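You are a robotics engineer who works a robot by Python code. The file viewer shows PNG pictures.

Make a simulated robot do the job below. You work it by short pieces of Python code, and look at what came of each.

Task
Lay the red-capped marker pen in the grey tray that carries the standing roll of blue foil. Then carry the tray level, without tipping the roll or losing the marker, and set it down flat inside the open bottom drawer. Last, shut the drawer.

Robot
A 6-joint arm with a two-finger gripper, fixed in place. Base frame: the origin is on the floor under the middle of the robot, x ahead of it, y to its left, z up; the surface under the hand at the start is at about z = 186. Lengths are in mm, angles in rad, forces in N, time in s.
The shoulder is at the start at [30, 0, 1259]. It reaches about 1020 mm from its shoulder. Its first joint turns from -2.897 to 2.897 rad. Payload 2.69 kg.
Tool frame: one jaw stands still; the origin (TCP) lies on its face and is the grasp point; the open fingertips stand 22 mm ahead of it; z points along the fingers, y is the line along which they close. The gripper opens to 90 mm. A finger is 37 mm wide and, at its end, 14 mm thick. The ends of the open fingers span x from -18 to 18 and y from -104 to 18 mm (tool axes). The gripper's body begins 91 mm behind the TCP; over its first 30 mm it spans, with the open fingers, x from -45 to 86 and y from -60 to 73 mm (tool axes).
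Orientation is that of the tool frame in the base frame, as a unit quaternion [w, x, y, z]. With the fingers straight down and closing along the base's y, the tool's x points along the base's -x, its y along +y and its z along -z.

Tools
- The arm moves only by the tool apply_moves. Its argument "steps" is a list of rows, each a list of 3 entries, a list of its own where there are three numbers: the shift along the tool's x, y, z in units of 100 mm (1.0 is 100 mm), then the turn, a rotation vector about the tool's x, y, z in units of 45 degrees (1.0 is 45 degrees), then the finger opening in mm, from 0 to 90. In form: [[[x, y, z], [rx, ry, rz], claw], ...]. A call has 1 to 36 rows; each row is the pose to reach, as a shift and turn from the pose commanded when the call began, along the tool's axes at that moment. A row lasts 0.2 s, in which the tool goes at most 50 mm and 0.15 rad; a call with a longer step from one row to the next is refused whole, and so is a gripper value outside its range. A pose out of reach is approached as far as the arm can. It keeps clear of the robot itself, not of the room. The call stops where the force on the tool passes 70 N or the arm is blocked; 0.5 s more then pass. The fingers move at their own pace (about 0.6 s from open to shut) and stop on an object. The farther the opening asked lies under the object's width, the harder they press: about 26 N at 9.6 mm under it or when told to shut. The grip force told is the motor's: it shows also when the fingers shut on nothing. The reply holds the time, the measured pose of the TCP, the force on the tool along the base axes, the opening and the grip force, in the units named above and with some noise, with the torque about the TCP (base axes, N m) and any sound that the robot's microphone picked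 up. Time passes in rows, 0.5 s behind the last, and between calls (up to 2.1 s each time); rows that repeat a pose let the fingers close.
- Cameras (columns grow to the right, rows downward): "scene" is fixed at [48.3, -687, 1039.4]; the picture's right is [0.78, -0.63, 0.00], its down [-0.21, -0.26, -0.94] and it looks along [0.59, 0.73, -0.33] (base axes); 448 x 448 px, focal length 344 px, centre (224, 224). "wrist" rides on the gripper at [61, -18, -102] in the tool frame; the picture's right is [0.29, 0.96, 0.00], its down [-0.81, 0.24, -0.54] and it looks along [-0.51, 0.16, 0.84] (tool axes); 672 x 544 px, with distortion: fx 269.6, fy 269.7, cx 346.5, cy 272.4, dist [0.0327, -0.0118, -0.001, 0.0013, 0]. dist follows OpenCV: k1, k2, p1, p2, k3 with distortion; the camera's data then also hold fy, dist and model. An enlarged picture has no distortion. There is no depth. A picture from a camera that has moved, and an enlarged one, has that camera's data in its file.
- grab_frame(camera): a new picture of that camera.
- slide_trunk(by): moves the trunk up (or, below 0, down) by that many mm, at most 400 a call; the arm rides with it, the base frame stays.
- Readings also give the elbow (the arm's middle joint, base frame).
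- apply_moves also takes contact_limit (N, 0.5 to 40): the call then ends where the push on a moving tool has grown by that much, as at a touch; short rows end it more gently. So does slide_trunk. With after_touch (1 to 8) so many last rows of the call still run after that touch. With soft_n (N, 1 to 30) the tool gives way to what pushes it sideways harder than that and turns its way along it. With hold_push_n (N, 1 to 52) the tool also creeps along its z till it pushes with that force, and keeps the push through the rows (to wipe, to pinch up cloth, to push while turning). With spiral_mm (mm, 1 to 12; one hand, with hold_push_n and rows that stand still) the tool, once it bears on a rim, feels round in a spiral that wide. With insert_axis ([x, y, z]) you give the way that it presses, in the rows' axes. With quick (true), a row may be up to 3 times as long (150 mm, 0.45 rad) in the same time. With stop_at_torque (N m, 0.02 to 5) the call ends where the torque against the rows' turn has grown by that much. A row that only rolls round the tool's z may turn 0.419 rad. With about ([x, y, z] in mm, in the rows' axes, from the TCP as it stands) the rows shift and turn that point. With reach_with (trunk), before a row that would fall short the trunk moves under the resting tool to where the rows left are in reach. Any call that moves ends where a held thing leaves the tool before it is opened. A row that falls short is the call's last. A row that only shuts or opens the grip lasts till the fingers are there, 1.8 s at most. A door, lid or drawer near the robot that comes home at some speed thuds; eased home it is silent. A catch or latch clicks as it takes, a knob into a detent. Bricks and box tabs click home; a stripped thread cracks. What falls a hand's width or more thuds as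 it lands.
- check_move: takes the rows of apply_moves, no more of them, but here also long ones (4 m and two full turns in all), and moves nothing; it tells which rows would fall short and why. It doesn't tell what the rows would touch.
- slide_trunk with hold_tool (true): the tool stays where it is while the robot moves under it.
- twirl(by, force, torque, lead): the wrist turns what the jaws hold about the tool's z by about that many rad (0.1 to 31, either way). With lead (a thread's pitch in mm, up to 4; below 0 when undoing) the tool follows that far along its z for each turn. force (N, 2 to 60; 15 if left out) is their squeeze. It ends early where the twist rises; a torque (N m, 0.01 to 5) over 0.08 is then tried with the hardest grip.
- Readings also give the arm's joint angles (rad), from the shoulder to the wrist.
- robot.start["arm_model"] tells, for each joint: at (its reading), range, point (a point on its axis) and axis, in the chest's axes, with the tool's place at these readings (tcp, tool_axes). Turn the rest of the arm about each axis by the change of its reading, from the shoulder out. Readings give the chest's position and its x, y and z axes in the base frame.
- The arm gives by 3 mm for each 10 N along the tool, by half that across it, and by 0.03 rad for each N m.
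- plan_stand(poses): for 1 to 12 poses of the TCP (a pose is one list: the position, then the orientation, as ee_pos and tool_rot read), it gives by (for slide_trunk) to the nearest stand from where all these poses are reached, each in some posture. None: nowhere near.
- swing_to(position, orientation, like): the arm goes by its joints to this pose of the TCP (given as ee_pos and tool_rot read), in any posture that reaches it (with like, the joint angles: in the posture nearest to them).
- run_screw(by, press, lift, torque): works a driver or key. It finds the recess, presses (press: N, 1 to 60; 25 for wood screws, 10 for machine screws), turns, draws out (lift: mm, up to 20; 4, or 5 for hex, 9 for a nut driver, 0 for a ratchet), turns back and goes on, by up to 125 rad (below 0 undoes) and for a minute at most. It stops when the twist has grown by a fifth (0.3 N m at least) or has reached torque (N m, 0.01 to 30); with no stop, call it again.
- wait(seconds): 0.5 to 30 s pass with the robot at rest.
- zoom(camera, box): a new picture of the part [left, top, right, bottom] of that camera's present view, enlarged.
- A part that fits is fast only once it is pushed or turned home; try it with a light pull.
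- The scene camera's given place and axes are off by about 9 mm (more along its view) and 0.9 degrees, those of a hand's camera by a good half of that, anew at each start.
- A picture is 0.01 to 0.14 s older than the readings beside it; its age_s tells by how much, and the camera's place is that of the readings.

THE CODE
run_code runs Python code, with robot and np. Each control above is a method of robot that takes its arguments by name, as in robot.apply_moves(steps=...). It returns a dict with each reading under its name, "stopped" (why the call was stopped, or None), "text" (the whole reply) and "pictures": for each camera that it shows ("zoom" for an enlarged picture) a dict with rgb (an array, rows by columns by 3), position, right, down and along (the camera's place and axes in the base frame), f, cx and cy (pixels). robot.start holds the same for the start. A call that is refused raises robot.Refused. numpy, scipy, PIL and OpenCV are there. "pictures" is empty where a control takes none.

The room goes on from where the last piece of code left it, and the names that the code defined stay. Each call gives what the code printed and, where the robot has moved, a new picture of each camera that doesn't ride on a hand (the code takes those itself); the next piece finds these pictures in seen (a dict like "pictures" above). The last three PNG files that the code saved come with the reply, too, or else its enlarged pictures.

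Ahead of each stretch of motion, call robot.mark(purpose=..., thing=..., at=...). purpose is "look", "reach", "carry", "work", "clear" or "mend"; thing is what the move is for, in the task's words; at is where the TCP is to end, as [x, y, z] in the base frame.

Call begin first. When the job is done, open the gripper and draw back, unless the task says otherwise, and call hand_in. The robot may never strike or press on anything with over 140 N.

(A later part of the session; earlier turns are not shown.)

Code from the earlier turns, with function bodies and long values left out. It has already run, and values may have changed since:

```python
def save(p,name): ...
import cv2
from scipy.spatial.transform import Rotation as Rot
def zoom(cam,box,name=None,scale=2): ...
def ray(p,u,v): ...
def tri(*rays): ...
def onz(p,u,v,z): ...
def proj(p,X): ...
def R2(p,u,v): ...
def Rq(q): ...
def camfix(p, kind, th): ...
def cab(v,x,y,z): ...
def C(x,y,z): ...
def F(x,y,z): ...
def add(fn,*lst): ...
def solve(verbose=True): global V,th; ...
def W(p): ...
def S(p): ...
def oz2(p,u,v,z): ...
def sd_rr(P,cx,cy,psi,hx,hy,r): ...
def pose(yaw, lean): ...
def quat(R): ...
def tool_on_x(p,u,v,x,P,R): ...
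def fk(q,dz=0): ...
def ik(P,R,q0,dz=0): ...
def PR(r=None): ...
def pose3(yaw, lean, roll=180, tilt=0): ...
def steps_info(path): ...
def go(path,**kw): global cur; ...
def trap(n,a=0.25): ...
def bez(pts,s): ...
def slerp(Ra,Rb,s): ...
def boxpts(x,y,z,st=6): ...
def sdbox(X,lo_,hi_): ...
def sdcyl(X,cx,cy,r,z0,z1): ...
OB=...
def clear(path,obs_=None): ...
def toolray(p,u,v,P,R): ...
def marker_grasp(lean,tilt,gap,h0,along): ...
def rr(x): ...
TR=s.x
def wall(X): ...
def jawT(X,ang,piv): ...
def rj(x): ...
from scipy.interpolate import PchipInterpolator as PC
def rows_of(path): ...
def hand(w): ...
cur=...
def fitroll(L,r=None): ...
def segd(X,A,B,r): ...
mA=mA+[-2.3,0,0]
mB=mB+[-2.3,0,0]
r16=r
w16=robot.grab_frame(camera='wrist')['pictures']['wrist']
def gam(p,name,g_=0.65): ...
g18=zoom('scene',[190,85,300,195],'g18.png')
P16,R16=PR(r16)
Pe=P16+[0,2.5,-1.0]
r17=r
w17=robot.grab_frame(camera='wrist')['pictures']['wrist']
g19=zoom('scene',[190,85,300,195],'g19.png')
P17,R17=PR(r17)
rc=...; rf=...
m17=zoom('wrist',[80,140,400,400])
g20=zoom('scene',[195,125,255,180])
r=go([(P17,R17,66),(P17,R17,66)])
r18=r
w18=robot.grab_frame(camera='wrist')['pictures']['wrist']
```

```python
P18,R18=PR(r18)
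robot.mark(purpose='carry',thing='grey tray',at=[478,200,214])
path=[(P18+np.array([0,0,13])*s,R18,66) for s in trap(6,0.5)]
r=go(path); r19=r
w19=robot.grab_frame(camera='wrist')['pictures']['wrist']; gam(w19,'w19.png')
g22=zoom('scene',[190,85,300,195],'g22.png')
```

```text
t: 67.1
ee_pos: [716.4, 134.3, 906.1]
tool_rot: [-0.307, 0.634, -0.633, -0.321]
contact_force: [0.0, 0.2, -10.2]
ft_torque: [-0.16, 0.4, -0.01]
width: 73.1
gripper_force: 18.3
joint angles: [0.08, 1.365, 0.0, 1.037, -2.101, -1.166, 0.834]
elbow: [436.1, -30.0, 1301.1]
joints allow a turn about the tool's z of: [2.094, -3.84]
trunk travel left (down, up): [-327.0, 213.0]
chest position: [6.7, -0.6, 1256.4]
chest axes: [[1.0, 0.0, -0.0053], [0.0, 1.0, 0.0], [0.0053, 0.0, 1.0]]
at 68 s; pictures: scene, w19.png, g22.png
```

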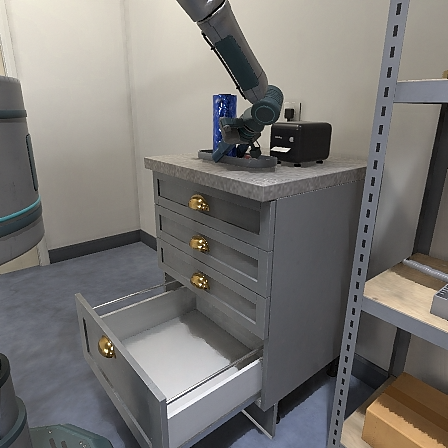

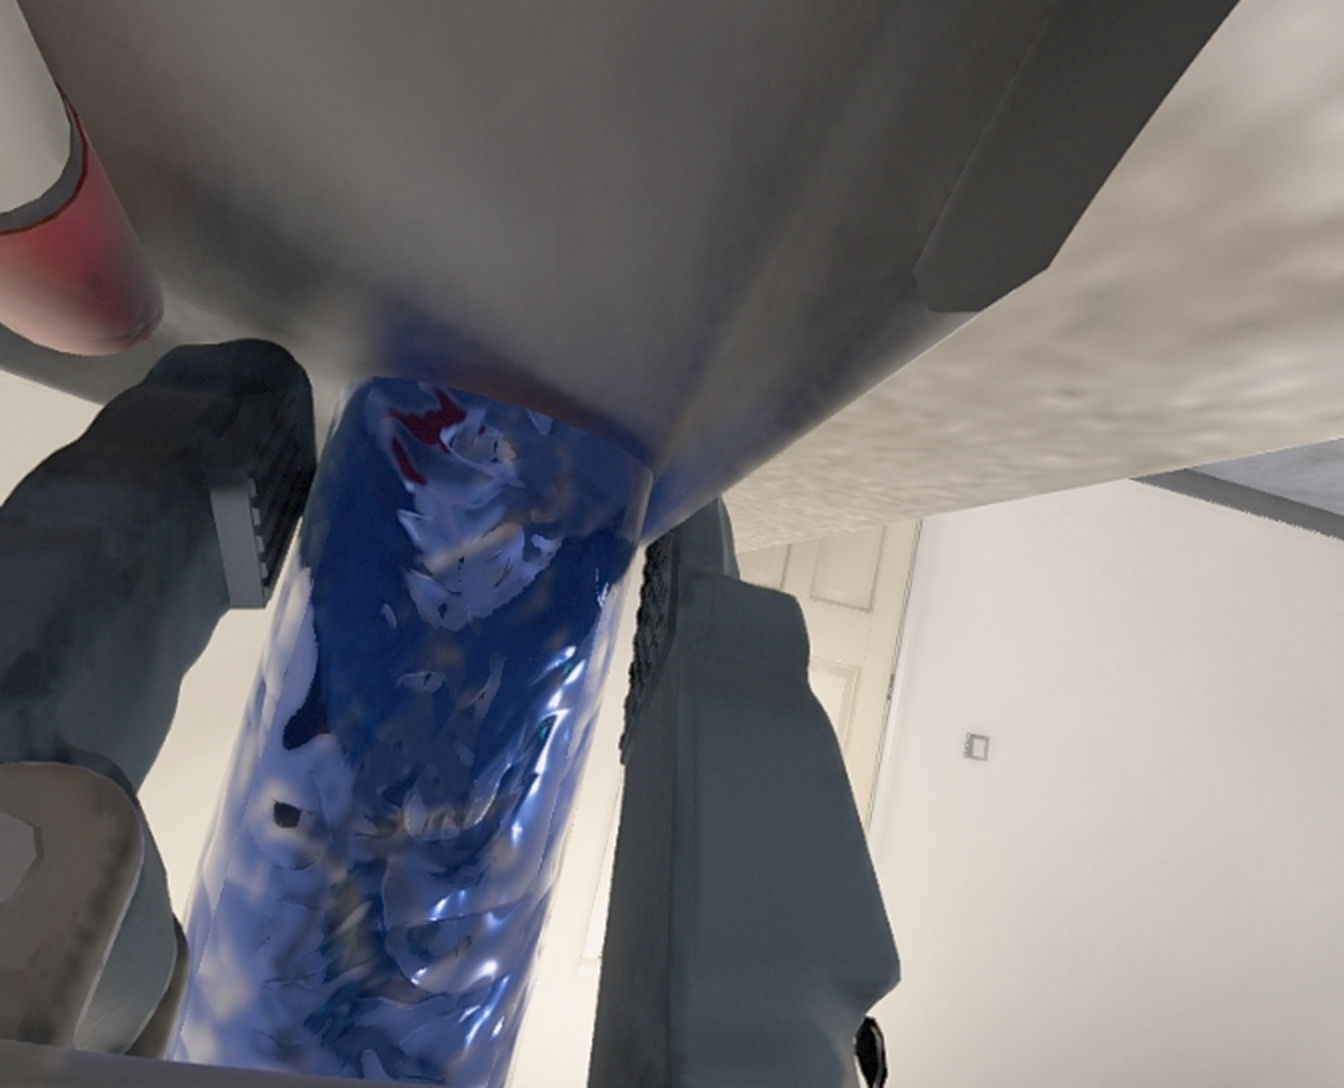

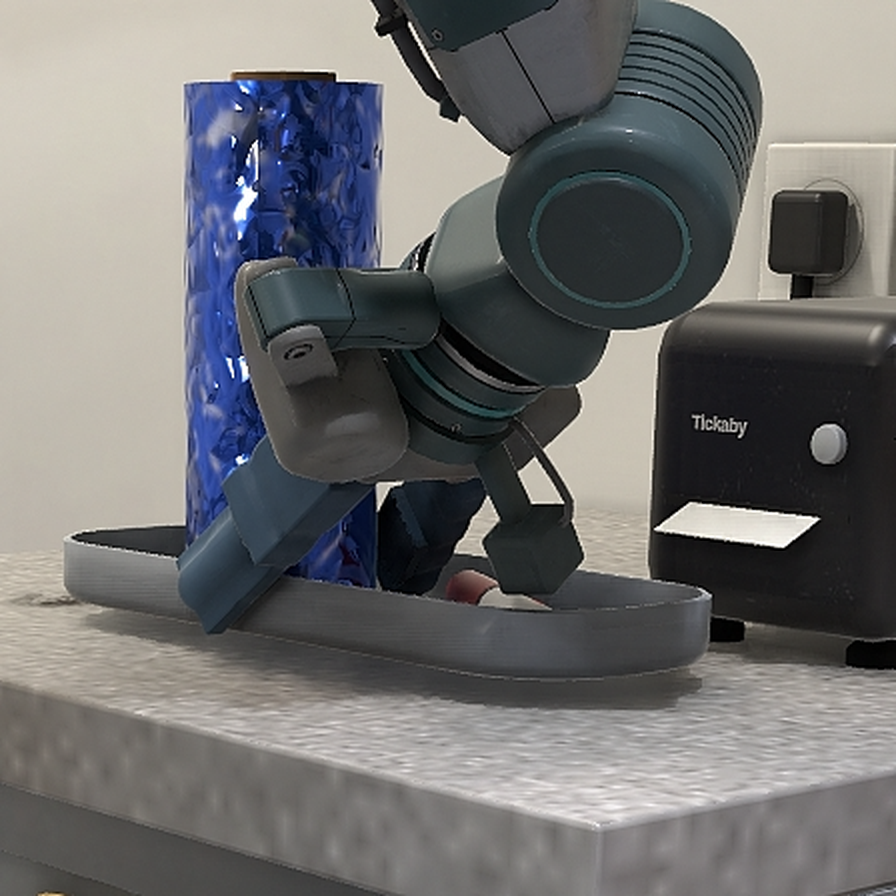

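```python
P19,R19=PR(r19); print('sag',np.degrees(Rot.from_matrix(R19@R18.T).as_rotvec()))
def polyline(pts,rad):
    # straight pieces joined by quadratic blends; returns a function of normalised arc length
    pts=[np.array(p,float) for p in pts]; out=[pts[0]]
    for k_ in range(1,len(pts)-1):
        A,B,Cc=pts[k_-1:k_+2]; r_=rad[k_-1]
        a0=B+(A-B)/np.linalg.norm(A-B)*r_; c0=B+(Cc-B)/np.linalg.norm(Cc-B)*r_
        out+=[bez([a0,B,c0],s) for s in np.linspace(0,1,30)]
    out=np.array(out+[pts[-1]]); L=np.r_[0,np.cumsum(np.linalg.norm(np.diff(out,axis=0),axis=1))]
    return lambda s:np.array([np.interp(s*L[-1],L,out[:,k_]) for k_ in range(3)])
XD,YD=477,190
fpath=polyline([P19,[660,147,932],[XD,YD,932],[XD,YD,580]],[50,90])
path=[(fpath(s),slerp(R19,R18,min(1,s*5)),66) for s in trap(36,0.2)]
Pp_=np.array([P19]+[p for p,_,_ in path]); print('max acc',np.linalg.norm(np.diff(Pp_,2,axis=0),axis=1).max()/0.04)
load=np.r_[boxpts((0,111),(-163,139),(-27,-1),8),boxpts((0,84),(-18,66),(0,177),10)]
ENV={k_:OB[k_] for k_ in ('printer','paper','counter','cab','handles','shelf')}
ENV['dfront']=lambda X:sdbox(X,[319,-150,150],[351,445,420]); ENV['dright']=lambda X:sdbox(X,[330,-128,150],[800,-108,380]); ENV['dleft']=lambda X:sdbox(X,[330,400,150],[800,420,380])
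full=path+[(np.array([XD,YD,z],float),R18,66) for z in np.linspace(580,213,15)]
print(steps_info(path),clear([(p,r_,73) for p,r_,w in full],ENV))
lm={k_:round(min(float(fn(p+load).min()) for p,_,_ in full),1) for k_,fn in ENV.items()}; print(lm)
chk=robot.check_move(steps=rows_of(path[1:]+[(np.array([XD,YD,532.]),R18,66)]))['text']; print(chk)
print(ik(np.array([XD,YD,210.]),R18,cur['joint angles'],-325))
```

```text
sag [-0.36  0.58  0.29]
max acc 145.01982397307674
(np.float64(19.7), 0.002) {'printer': (66.2, 'mov', 0), 'paper': (65.9, 'mov', 0), 'counter': (11.2, 'fix', 0), 'cab': (49.2, 'fix', 0), 'handles': (50.7, 'mov', 20), 'shelf': (188.5, 'link', 0), 'dfront': (24.0, 'brk', 45), 'dright': (45.3, 'link', 49), 'dleft': (182.8, 'fix', 44)}
{'printer': 42.9, 'paper': 26.8, 'counter': 10.2, 'cab': 48.2, 'handles': 32.0, 'shelf': 266.4, 'dfront': 126.0, 'dright': 135.0, 'dleft': 71.0}
every row is in reach
(array([ 0.  ,  2.04,  0.  ,  0.92, -1.71, -0.94,  0.23]), np.float64(3.690762817094441e-13))
at 70 s; pictures: scene
```

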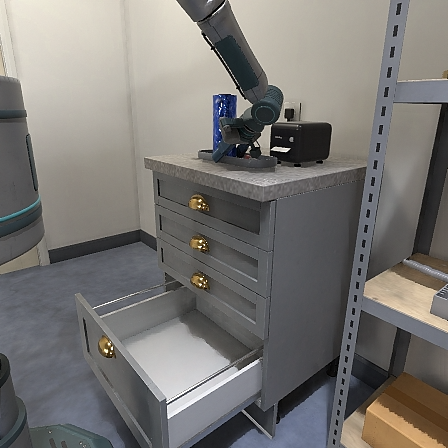

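```python
def creep(ref,new):
    out=[]
    for (u0,v0,u1,v1) in [(15,120,85,185),(440,100,540,165),(165,180,240,250),(235,400,290,500)]:
        A=cv2.cvtColor(ref['rgb'],cv2.COLOR_RGB2GRAY)[v0:v1,u0:u1]; B=cv2.cvtColor(new['rgb'],cv2.COLOR_RGB2GRAY)[v0-14:v1+14,u0-14:u1+14]
        m=cv2.matchTemplate(B,A,cv2.TM_CCOEFF_NORMED); k_=np.unravel_index(m.argmax(),m.shape); out.append((int(k_[1]-14),int(k_[0]-14),round(float(m.max()),2)))
    return out
wn=robot.grab_frame(camera='wrist')['pictures']['wrist']; cr=creep(w19,wn); print(cr)
XD,YD=474,185
fpath=polyline([P19,[660,147,932],[XD,YD,932],[XD,YD,580]],[50,90])
path=[(fpath(s),slerp(R19,R18,min(1,s*5)),66) for s in trap(36,0.2)]
if max(max(abs(x),abs(y)) for x,y,_ in cr)<=2:
    robot.mark(purpose='carry',thing='grey tray',at=[XD,YD,213])
    r=go(path); r20=r
    w20=robot.grab_frame(camera='wrist')['pictures']['wrist']; gam(w20,'w20.png'); print(creep(w19,w20))
    g23=zoom('scene',[70,150,290,370],'g23.png')
```

```text
[(0, 0, 0.99), (-5, 2, 1.0), (0, 0, 1.0), (0, 0, 1.0)]
at 72 s; pictures: none, as the robot has not moved
```

```python
wn2=robot.grab_frame(camera='wrist')['pictures']['wrist']; print(creep(w18,w19),creep(w19,wn),creep(w19,wn2),creep(wn,wn2),sep='\n')
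gam(wn2,'wn2.png')
g23=zoom('scene',[190,85,300,195],'g23.png')
```

```text
[(1, -1, 0.99), (-5, -2, 0.99), (0, 0, 0.98), (1, -1, 1.0)]
[(0, 0, 0.99), (-5, 2, 1.0), (0, 0, 1.0), (0, 0, 1.0)]
[(0, 0, 0.99), (-5, 2, 1.0), (0, 0, 1.0), (0, 0, 1.0)]
[(0, 0, 1.0), (0, 0, 1.0), (0, 0, 1.0), (0, 0, 1.0)]
at 75 s; pictures: wn2.png, g23.png
```

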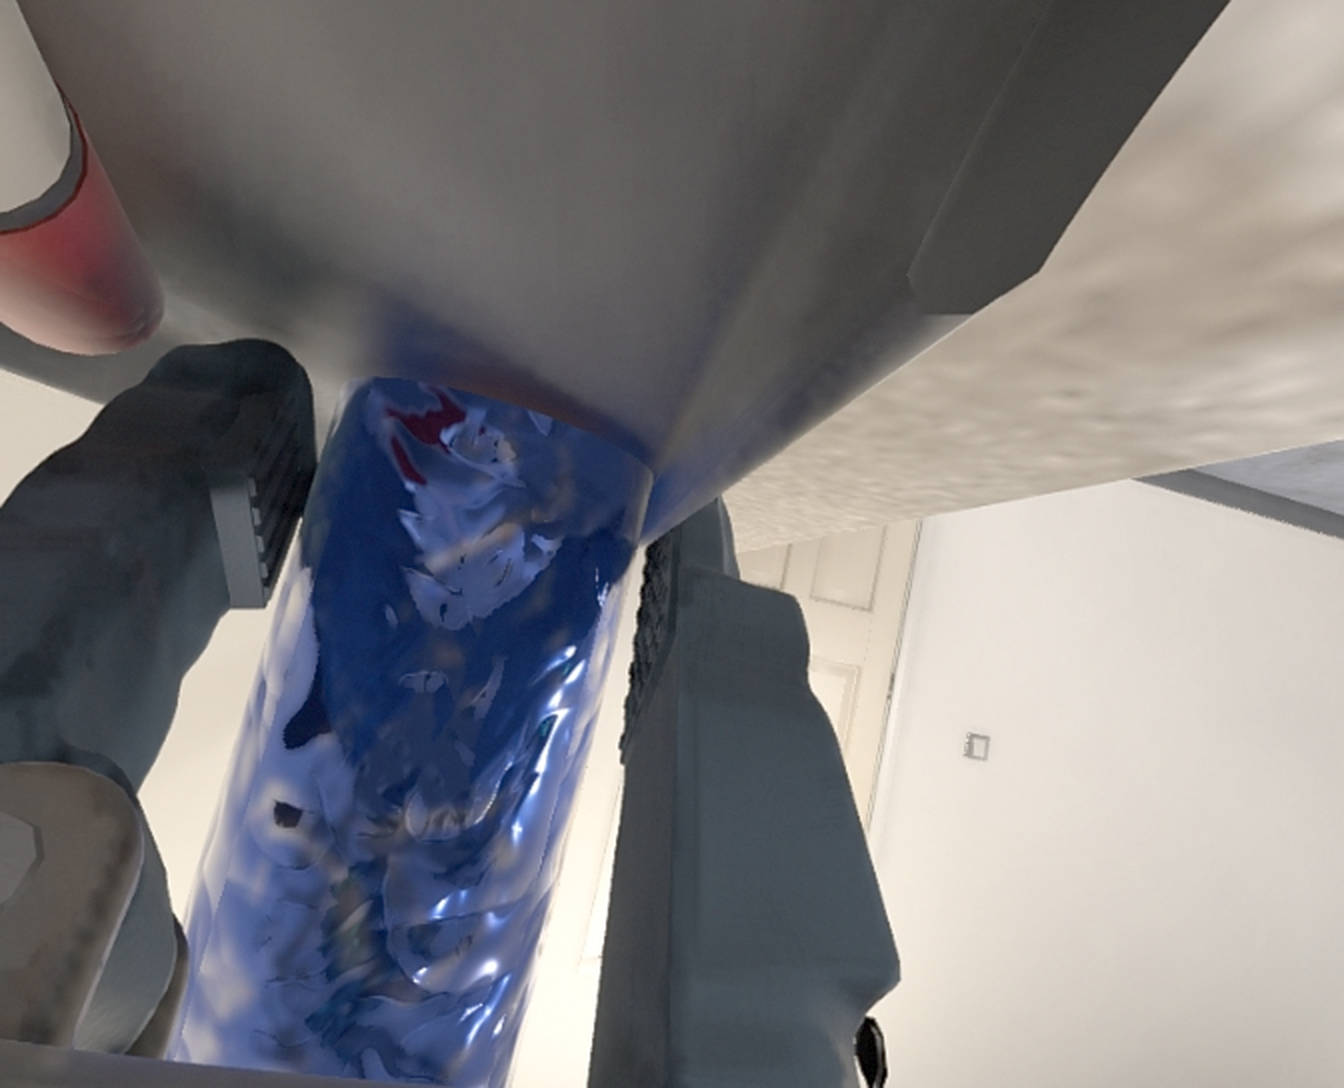

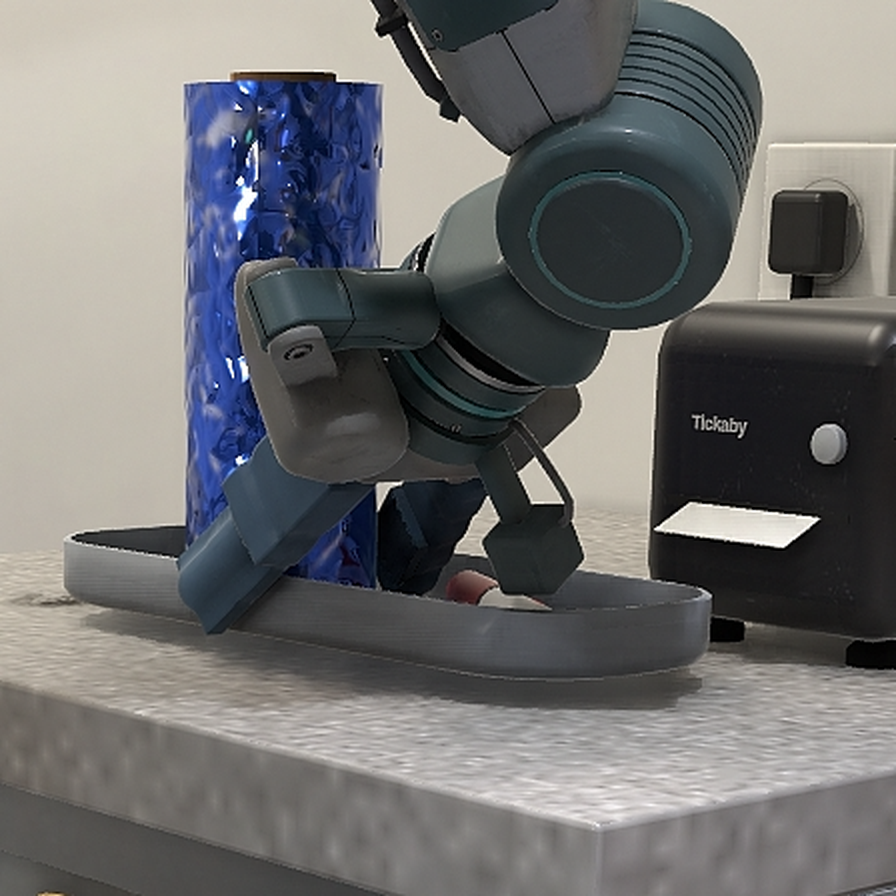

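```python
robot.mark(purpose='carry',thing='grey tray',at=[XD,YD,213])
r=go(path); r20=r
w20=robot.grab_frame(camera='wrist')['pictures']['wrist']; gam(w20,'w20.png'); print(creep(wn2,w20))
g23=zoom('scene',[70,150,290,370],'g23.png')
```

```text
t: 82.0
ee_pos: [478.9, 189.0, 576.2]
tool_rot: [-0.315, 0.633, -0.633, -0.317]
contact_force: [0.8, 0.3, -9.8]
ft_torque: [-0.16, 0.39, -0.01]
width: 73.1
gripper_force: 18.2
joint angles: [0.005, 1.897, 0.0, 1.152, -1.642, -0.93, 0.112]
elbow: [399.7, 1.2, 1091.8]
joints allow a turn about the tool's z of: [2.793, -2.967]
trunk travel left (down, up): [-327.0, 213.0]
chest position: [3.9, 1.5, 1259.0]
chest axes: [[1.0, 0.0, -0.0042], [0.0, 1.0, -0.0004], [0.0042, 0.0004, 1.0]]
[(-1, 0, 0.93), (0, 1, 0.94), (0, 0, 0.96), (0, 1, 0.92)]
at 83 s; pictures: scene, w20.png, g23.png
```

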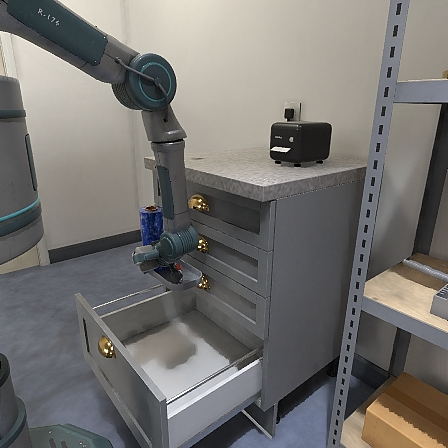

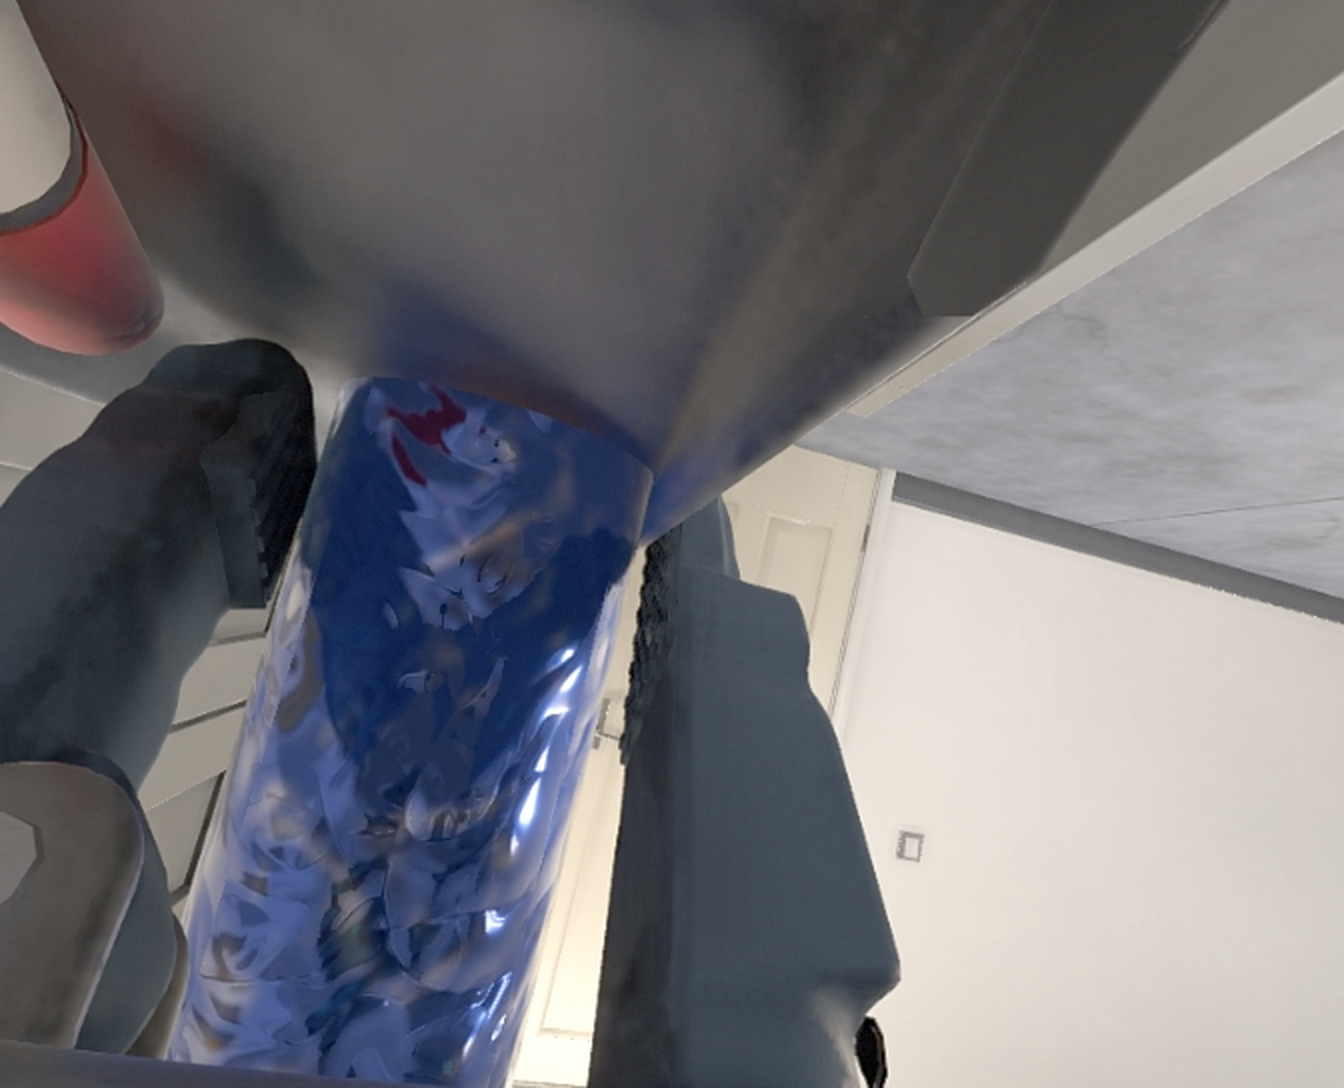

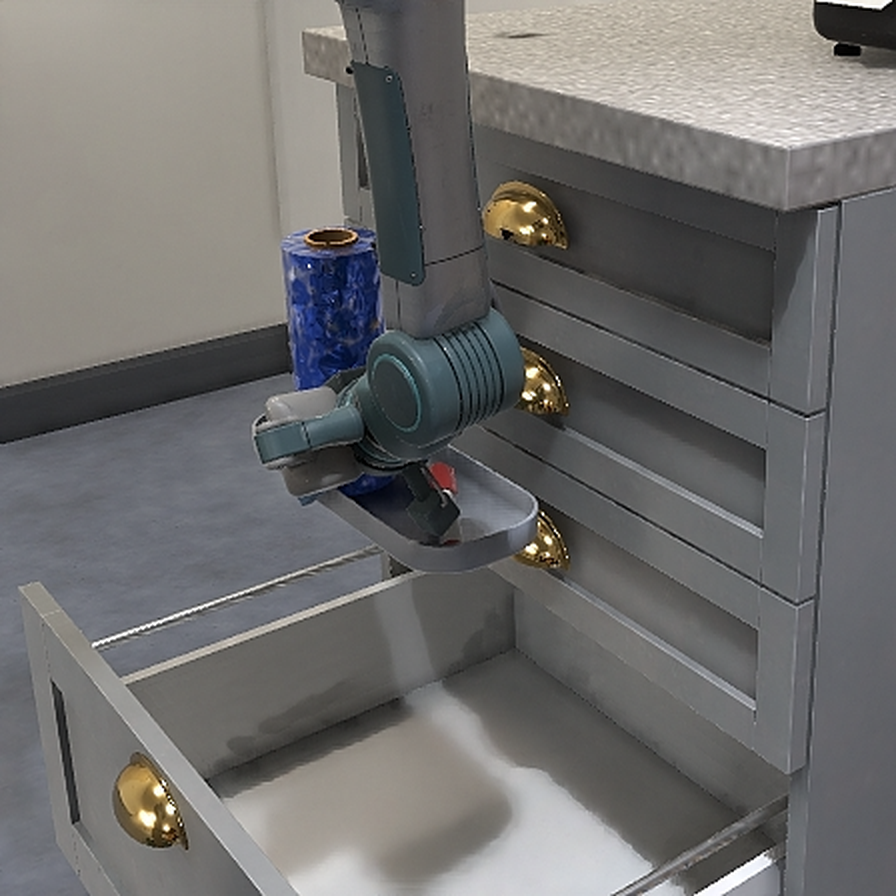

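```python
r=robot.slide_trunk(by=-325,contact_limit=6); cur=r; r21=r; print(r['text'])
w21=robot.grab_frame(camera='wrist')['pictures']['wrist']; gam(w21,'w21.png'); print(creep(wn2,w21))
g24=zoom('scene',[70,230,288,448],'g24.png')
```

```text
t: 105.6
ee_pos: [476.9, 188.9, 252.0]
tool_rot: [0.316, -0.632, 0.633, 0.316]
contact_force: [0.0, 0.5, -10.3]
ft_torque: [-0.15, 0.4, 0.0]
width: 73.1
gripper_force: 18.6
joint angles: [0.005, 1.904, 0.0, 1.14, -1.648, -0.932, 0.119]
elbow: [400.2, -3.2, 765.9]
trunk travel left (down, up): [-2.0, 538.0]
chest position: [4.1, -0.5, 934.7]
chest axes: [[1.0, 0.0, -0.0041], [0.0, 1.0, -0.0004], [0.0041, 0.0004, 1.0]]
[(-9, -2, 0.78), (-3, 5, 0.98), (0, 0, 0.91), (-5, 14, 0.92)]
at 106 s; pictures: scene, w21.png, g24.png
```

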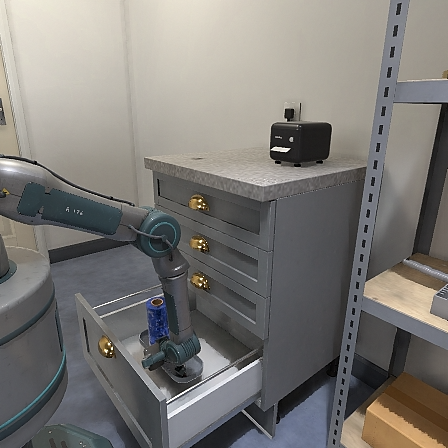

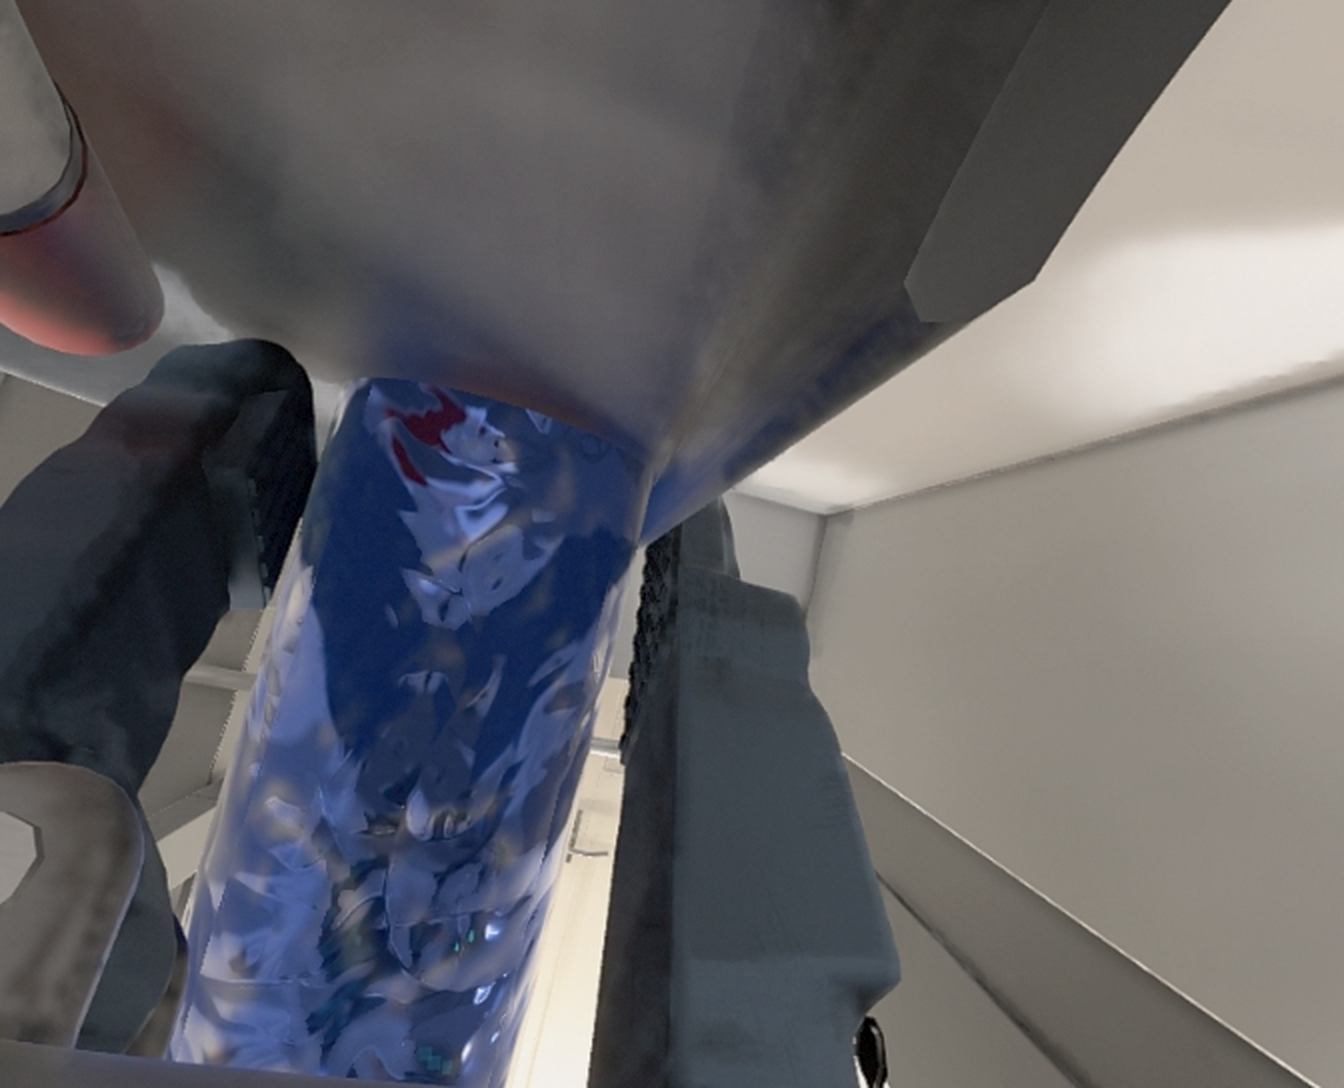

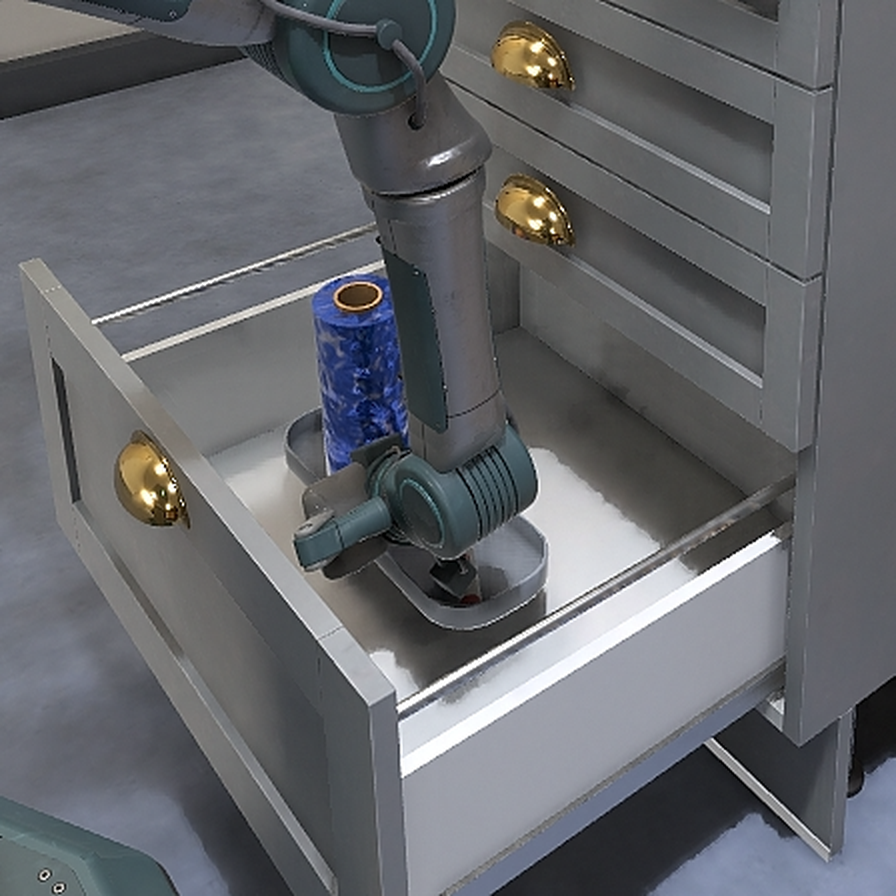

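```python
P21,R21=PR(r21)
path=[(P21+np.array([0,0,-z]),R21,66) for z in (2,6,11,16,21,26,30,33.5,36,38,39.5,41,42.5,44,45.5)]
r=go(path,contact_limit=8); r22=r
w22=robot.grab_frame(camera='wrist')['pictures']['wrist']; gam(w22,'w22.png')
g25=zoom('scene',[110,280,240,410],'g25.png')
```

```text
t: 112.2
ee_pos: [478.9, 188.1, 211.3]
tool_rot: [0.317, -0.631, 0.632, 0.319]
contact_force: [-0.6, 0.0, 0.5]
ft_torque: [0.13, 0.3, 0.02]
width: 73.1
gripper_force: 17.8
joint angles: [0.007, 2.042, 0.0, 0.923, -1.709, -0.948, 0.218]
elbow: [373.5, -4.5, 717.6]
joints allow a turn about the tool's z of: [2.793, -3.142]
trunk travel left (down, up): [-4.0, 536.0]
chest position: [2.7, 0.5, 935.0]
chest axes: [[1.0, -0.0001, -0.0033], [0.0001, 1.0, -0.0001], [0.0033, 0.0001, 1.0]]
stopped in row 15: the force on the tool changed by as much as was asked; the commanded pose now lies on the row's line, as far along as the tool got
at 113 s; pictures: scene, w22.png, g25.png
```

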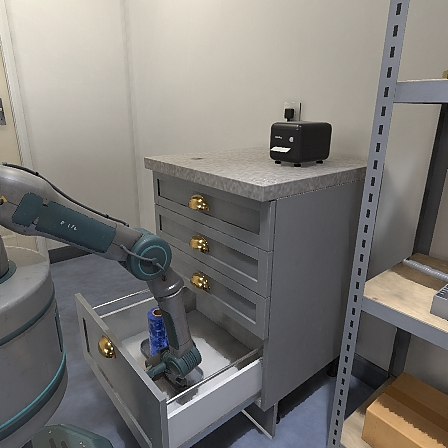

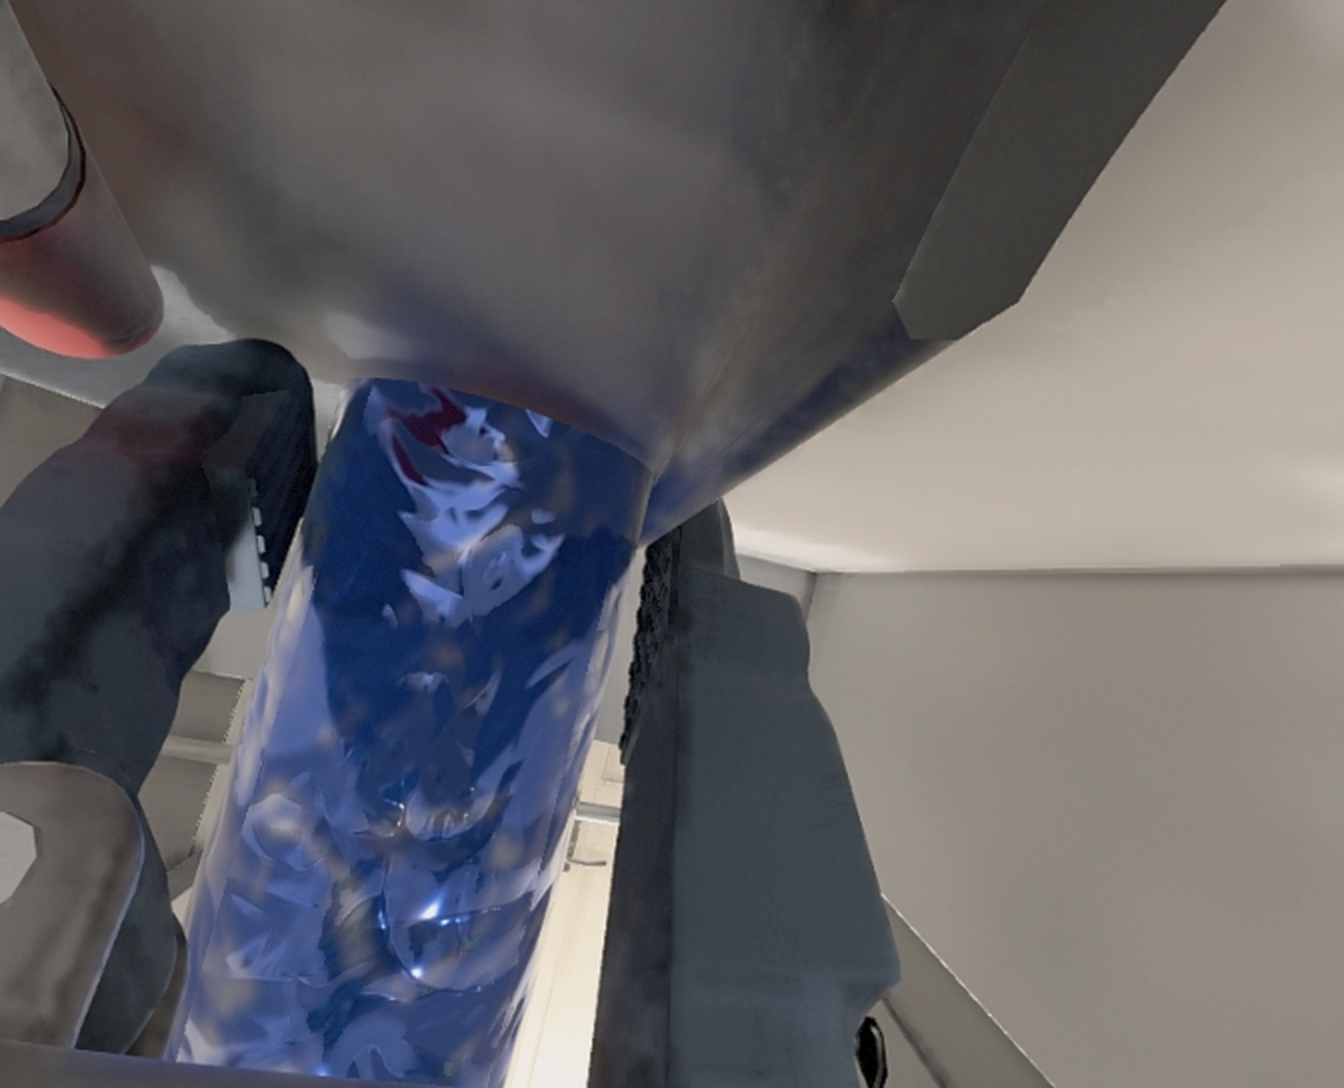

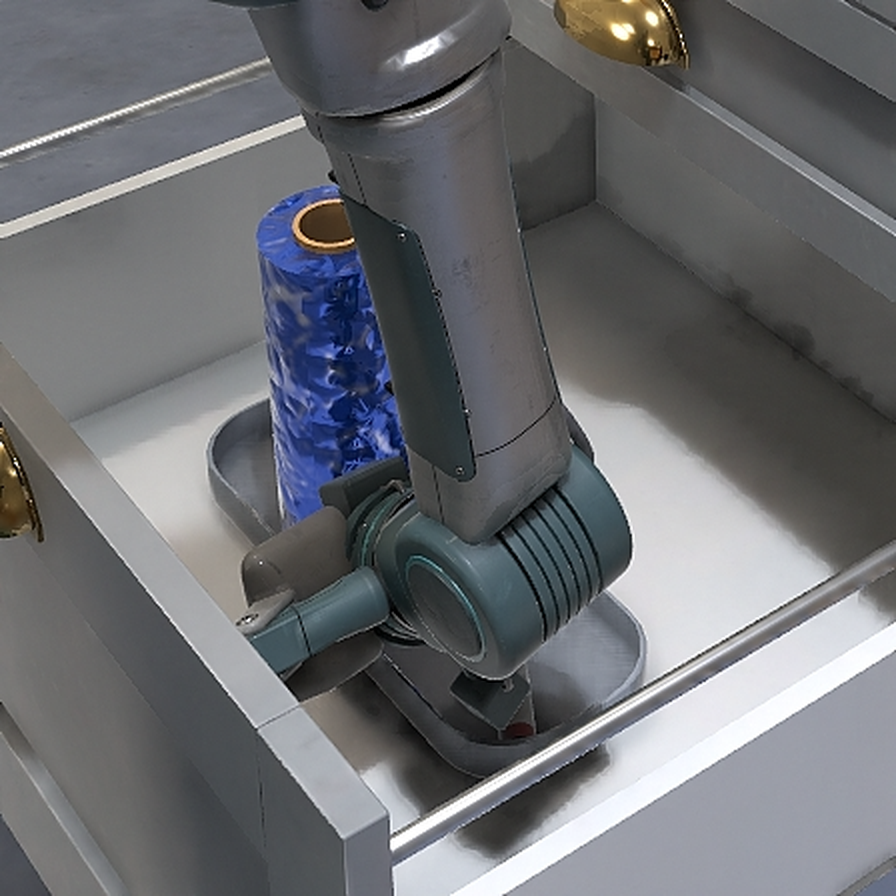

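```python
P22,R22=PR(r22)
robot.mark(purpose='clear',thing='grey tray',at=[470,140,480])
r=go([(P22,R22,76),(P22+[-0.7,0,0.5],R22,86),(P22+[-1.5,-1,1.5],R22,86)]); r23=r
w23=robot.grab_frame(camera='wrist')['pictures']['wrist']; gam(w23,'w23.png')
g26=zoom('scene',[110,280,240,410],'g26.png')
```

```text
t: 114.8
ee_pos: [477.6, 185.5, 212.0]
tool_rot: [-0.318, 0.633, -0.63, -0.317]
contact_force: [-0.7, 0.2, -0.7]
ft_torque: [0.02, -0.02, -0.01]
width: 86.1
gripper_force: 0.1
joint angles: [0.009, 2.032, 0.0, 0.946, -1.696, -0.941, 0.195]
elbow: [378.1, -2.8, 720.7]
joints allow a turn about the tool's z of: [2.793, -3.142]
trunk travel left (down, up): [-4.0, 536.0]
chest position: [2.7, 0.5, 935.1]
chest axes: [[1.0, 0.0, -0.0033], [0.0, 1.0, -0.0001], [0.0033, 0.0001, 1.0]]
at 115 s; pictures: scene, w23.png, g26.png
```

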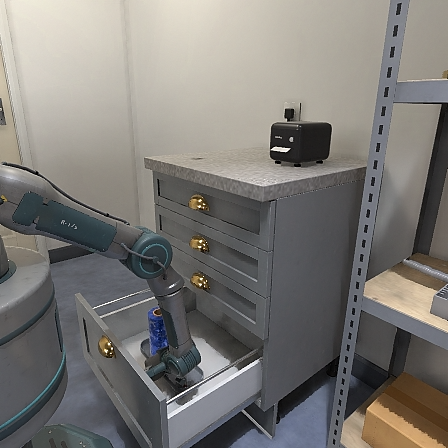

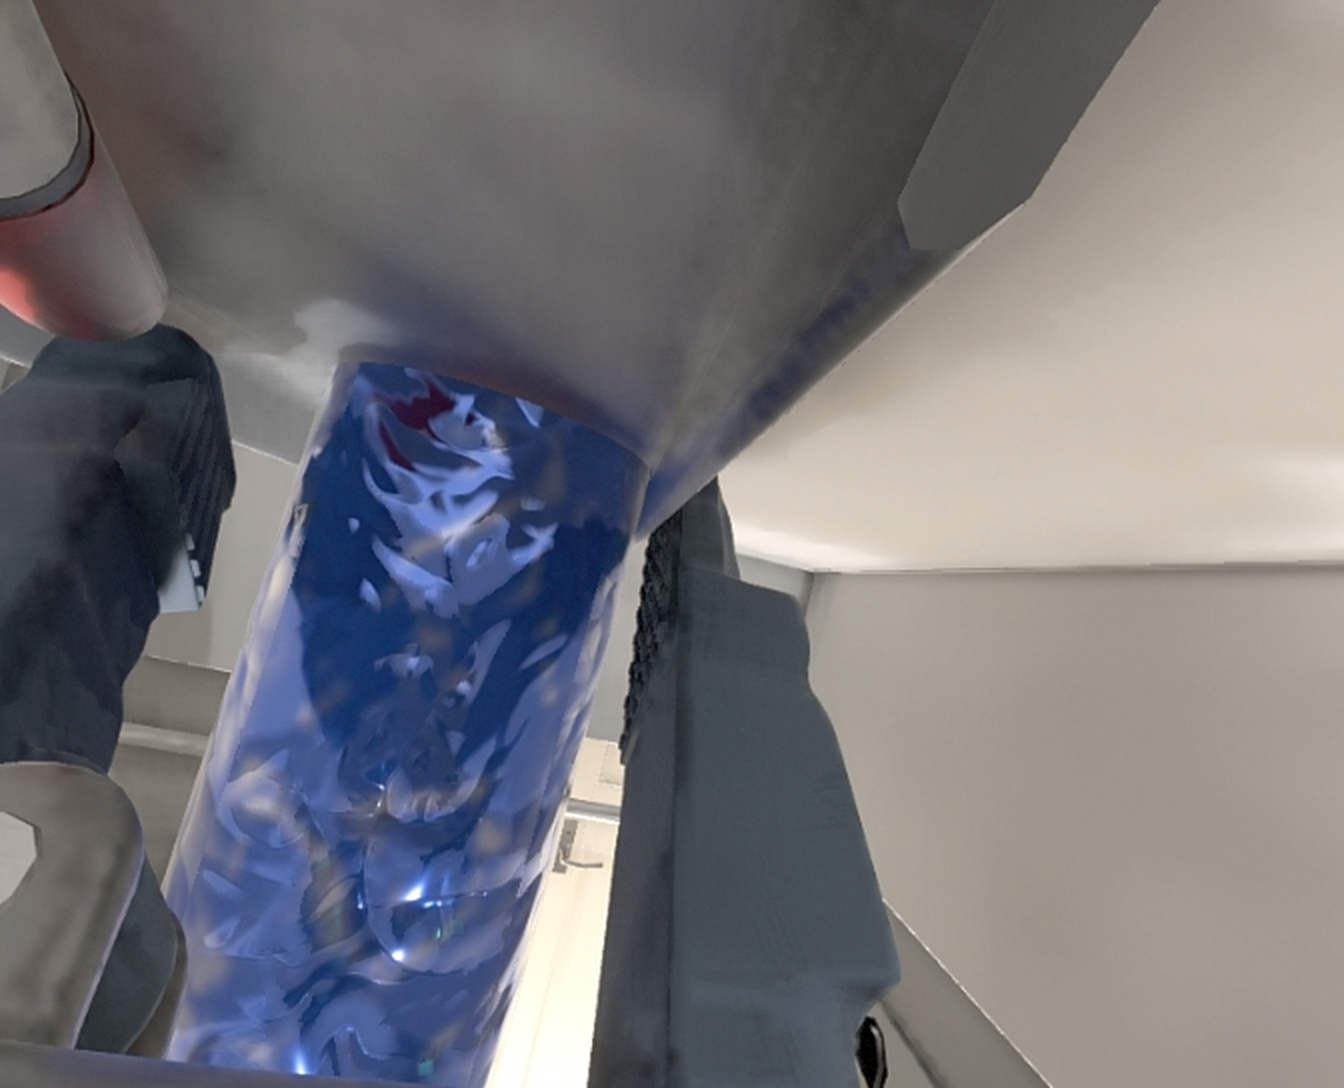

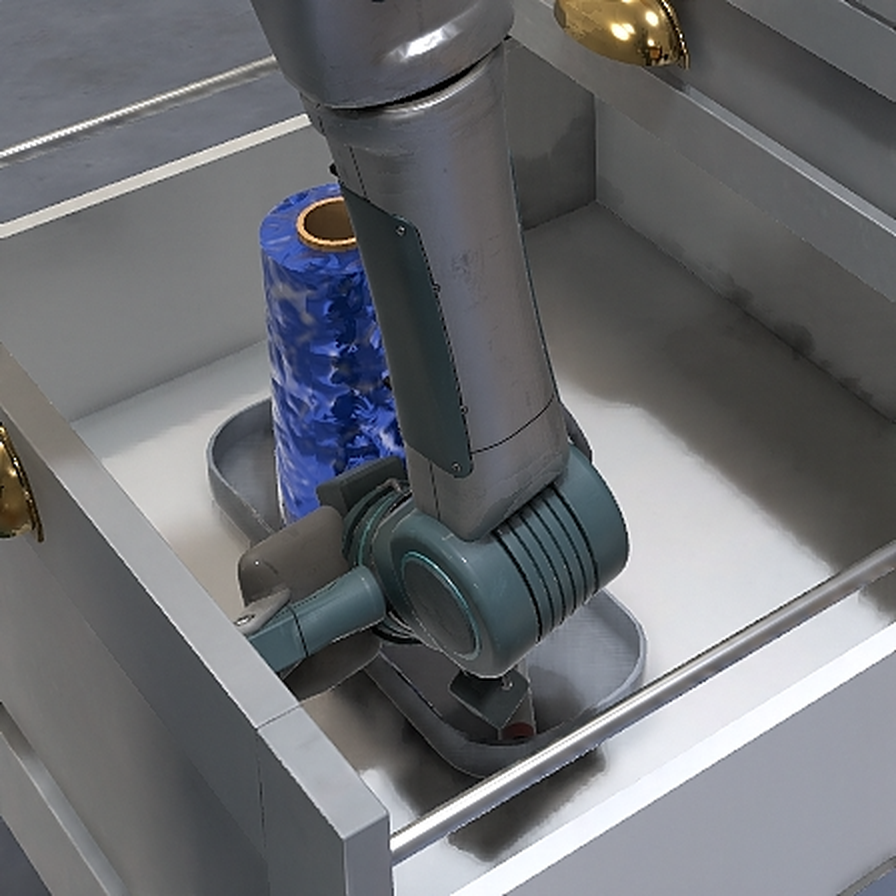

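```python
P23,R23=PR(r23)
sh=P22-P18
TRd=TR.copy(); TRd[0]=P22[0]+55.2; TRd[1]=P22[1]-11.5; TRd[6]=894.4+sh[2]
ENV2=dict(ENV)
ENV2['roll']=lambda X:sdcyl(X,P22[0]+42.5,P22[1]+24,39.7,186,390)
ENV2['marker']=lambda X:segd(X,mA+sh+[0,2.5,0],mB+sh+[0,2.5,0],9.7)
ENV2['torso']=lambda X:sdcyl(X,0,0,165,0,950)
def wall2(X):
    dd=np.abs(sd_rr(X,*TRd[:6])+1.5)-1.5; q=np.c_[dd,X[:,2]-TRd[6]-0.5]; return np.linalg.norm(np.maximum(q,0),axis=1)+np.minimum(q.max(1),0)
ENV2['tray']=wall2
Ppush=np.array([280,240,408.]); Rpush=pose3(0,32,0)
key=[(0,P23),(2,P23+[-0.5,-1,12]),(4,P23+[-1,-14,50]),(7,[474,150,365]),(10,[468,150,455]),(13,[420,175,490]),(17,[320,222,485]),(20,[283,238,445]),(22,[280,240,415]),(23,Ppush)]
pc=PC([k_[0] for k_ in key],np.array([k_[1] for k_ in key],float))
sr=np.r_[np.zeros(8),trap(14,0.15),1]
Rerr=pose3(90,53,0).T@R23
path=[(pc(n+1),pose3(90-90*t,53-21*t,0)@slerp(Rerr,np.eye(3),t),86 if n<10 else 15) for n,t in enumerate(sr)]
cl=clear(path,ENV2); print(steps_info(path),cl); print([clear([p_],ENV2)['roll'][0] for p_ in path[:12]])
q=np.array(cur['joint angles'])
for p,r_,w in path[::2]+[(np.array([x,240,408.]),Rpush,15) for x in (400,500,630)]:
    q,er=ik(p,r_,q,-323); print(q,round(er,1))
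print(clear([(np.array([625,240,408.]),Rpush,15)],{k_:OB[k_] for k_ in ('cab','handles','counter')}))
chk=robot.check_move(steps=rows_of(path+[(np.array([x,240,408.]),Rpush,15) for x in (350,420,490,560,630)]))['text']; print(chk)
```

```text
(np.float64(38.2), 0.136) {'printer': (440.6, 'link', 8), 'paper': (454.6, 'link', 8), 'counter': (227.4, 'link', 9), 'cab': (73.4, 'mov', 7), 'handles': (47.0, 'mov', 9), 'shelf': (346.8, 'link', 6), 'dfront': (12.9, 'fix', 20), 'dright': (28.2, 'link', 3), 'dleft': (152.1, 'fix', 22), 'roll': (4.4, 'fix', 0), 'marker': (4.7, 'mov', 0), 'torso': (11.8, 'link', 16), 'tray': (1.4, 'fix', 0)}
[4.4, 4.7, 5.2, 7.1, 10.8, 16.0, 19.2, 22.0, 37.3, 53.0, 67.6, 82.7]
[ 0.01  2.03  0.    0.94 -1.71 -0.94  0.2 ] 0.0
[ 0.03  1.95  0.    1.06 -1.69 -0.94  0.15] 0.0
[ 0.06  1.8   0.    1.29 -1.68 -0.94  0.07] 0.0
[ 0.09  1.61  0.    1.53 -1.67 -0.93  0.  ] 0.0
[ 0.09  1.44  0.    1.72 -1.62 -0.93 -0.03] 0.0
[ 0.06  1.31  0.    1.99 -1.25 -0.91 -0.2 ] 0.0
[-0.08  1.27  0.    2.23 -0.76 -1.04 -0.34] 0.0
[-0.37  1.31  0.    2.38 -0.29 -1.26 -0.23] 0.0
[-0.75  1.32  0.    2.44  0.15 -1.29  0.13] 0.0
[-1.01  1.34  0.    2.37  0.46 -1.09  0.42] 0.0
[-1.09  1.37  0.    2.26  0.65 -0.89  0.55] 0.0
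[-1.1   1.41  0.    2.2   0.66 -0.87  0.56] 0.0
[-0.78  1.36  0.    2.05  0.56 -0.78  0.28] 0.0
[-0.61  1.35  0.    1.86  0.55 -0.61  0.07] 0.0
[-0.47  1.4   0.    1.51  0.73 -0.37 -0.29] 0.0
{'cab': (13.2, 'mov', 0), 'handles': (11.7, 'mov', 0), 'counter': (191.1, 'link', 0)}
every row is in reach
at 115 s; pictures: scene
```

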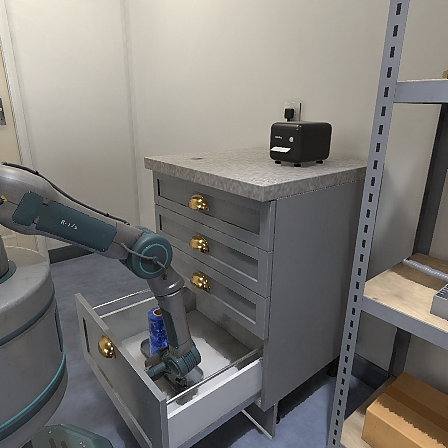

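```python
Ppush=np.array([279,275,408.])
key=[(0,P23),(2,P23+[-0.5,-1,12]),(4,P23+[-1,-14,50]),(7,[474,152,365]),(10,[468,158,458]),(13,[425,212,495]),(17,[322,265,490]),(20,[281,275,448]),(22,[279,275,416]),(23,Ppush)]
pc=PC([k_[0] for k_ in key],np.array([k_[1] for k_ in key],float))
path=[(pc(n+1),pose3(90-90*t,53-21*min(1,t*1.4),0)@slerp(Rerr,np.eye(3),t),86 if n<10 else 15) for n,t in enumerate(sr)]
cl=clear(path,ENV2); si=steps_info(path); print(si,cl); print([clear([p_],ENV2)['roll'][0] for p_ in path[:14]])
chk=robot.check_move(steps=rows_of(path+[(np.array([x,275,408.]),Rpush,15) for x in (350,420,490,560,635)]))['text']; print(chk)
if chk.startswith('every') and cl['torso'][0]>35 and cl['dfront'][0]>12 and si[1]<0.15:
    robot.mark(purpose='reach',thing='bottom drawer',at=[279,275,408])
    r=go(path); r24=r
    w24=robot.grab_frame(camera='wrist')['pictures']['wrist']; gam(w24,'w24.png',0.85)
    g27=zoom('scene',[60,230,278,448],'g27.png')
    g28=zoom('scene',[125,295,225,395],'g28.png')
```

```text
(np.float64(37.9), 0.139) {'printer': (439.2, 'link', 8), 'paper': (451.9, 'link', 9), 'counter': (223.2, 'link', 9), 'cab': (73.3, 'mov', 7), 'handles': (46.9, 'mov', 9), 'shelf': (348.0, 'link', 6), 'dfront': (14.2, 'fix', 20), 'dright': (28.2, 'link', 3), 'dleft': (118.2, 'fix', 22), 'roll': (4.4, 'fix', 0), 'marker': (4.7, 'mov', 0), 'torso': (60.4, 'link', 16), 'tray': (1.4, 'fix', 0)}
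[4.4, 4.7, 5.2, 7.1, 10.5, 15.1, 18.1, 20.9, 35.3, 51.9, 65.7, 79.6, 90.3, 102.8]
every row is in reach
t: 119.9
ee_pos: [279.2, 278.2, 408.1]
tool_rot: [0.279, 0.002, 0.96, 0.0]
contact_force: [0.2, 0.7, 0.2]
ft_torque: [0.01, -0.02, -0.01]
width: 15.1
gripper_force: 0.2
joint angles: [-1.161, 1.384, 0.0, 2.143, 0.763, -0.792, 0.508]
elbow: [192.2, 373.8, 970.7]
joints allow a turn about the tool's z of: [2.443, -3.491]
trunk travel left (down, up): [-4.0, 536.0]
chest position: [1.6, 2.3, 934.8]
chest axes: [[1.0, 0.0001, -0.0016], [-0.0001, 1.0, -0.0024], [0.0016, 0.0024, 1.0]]
at 120 s; pictures: scene, w24.png, g27.png, g28.png
```

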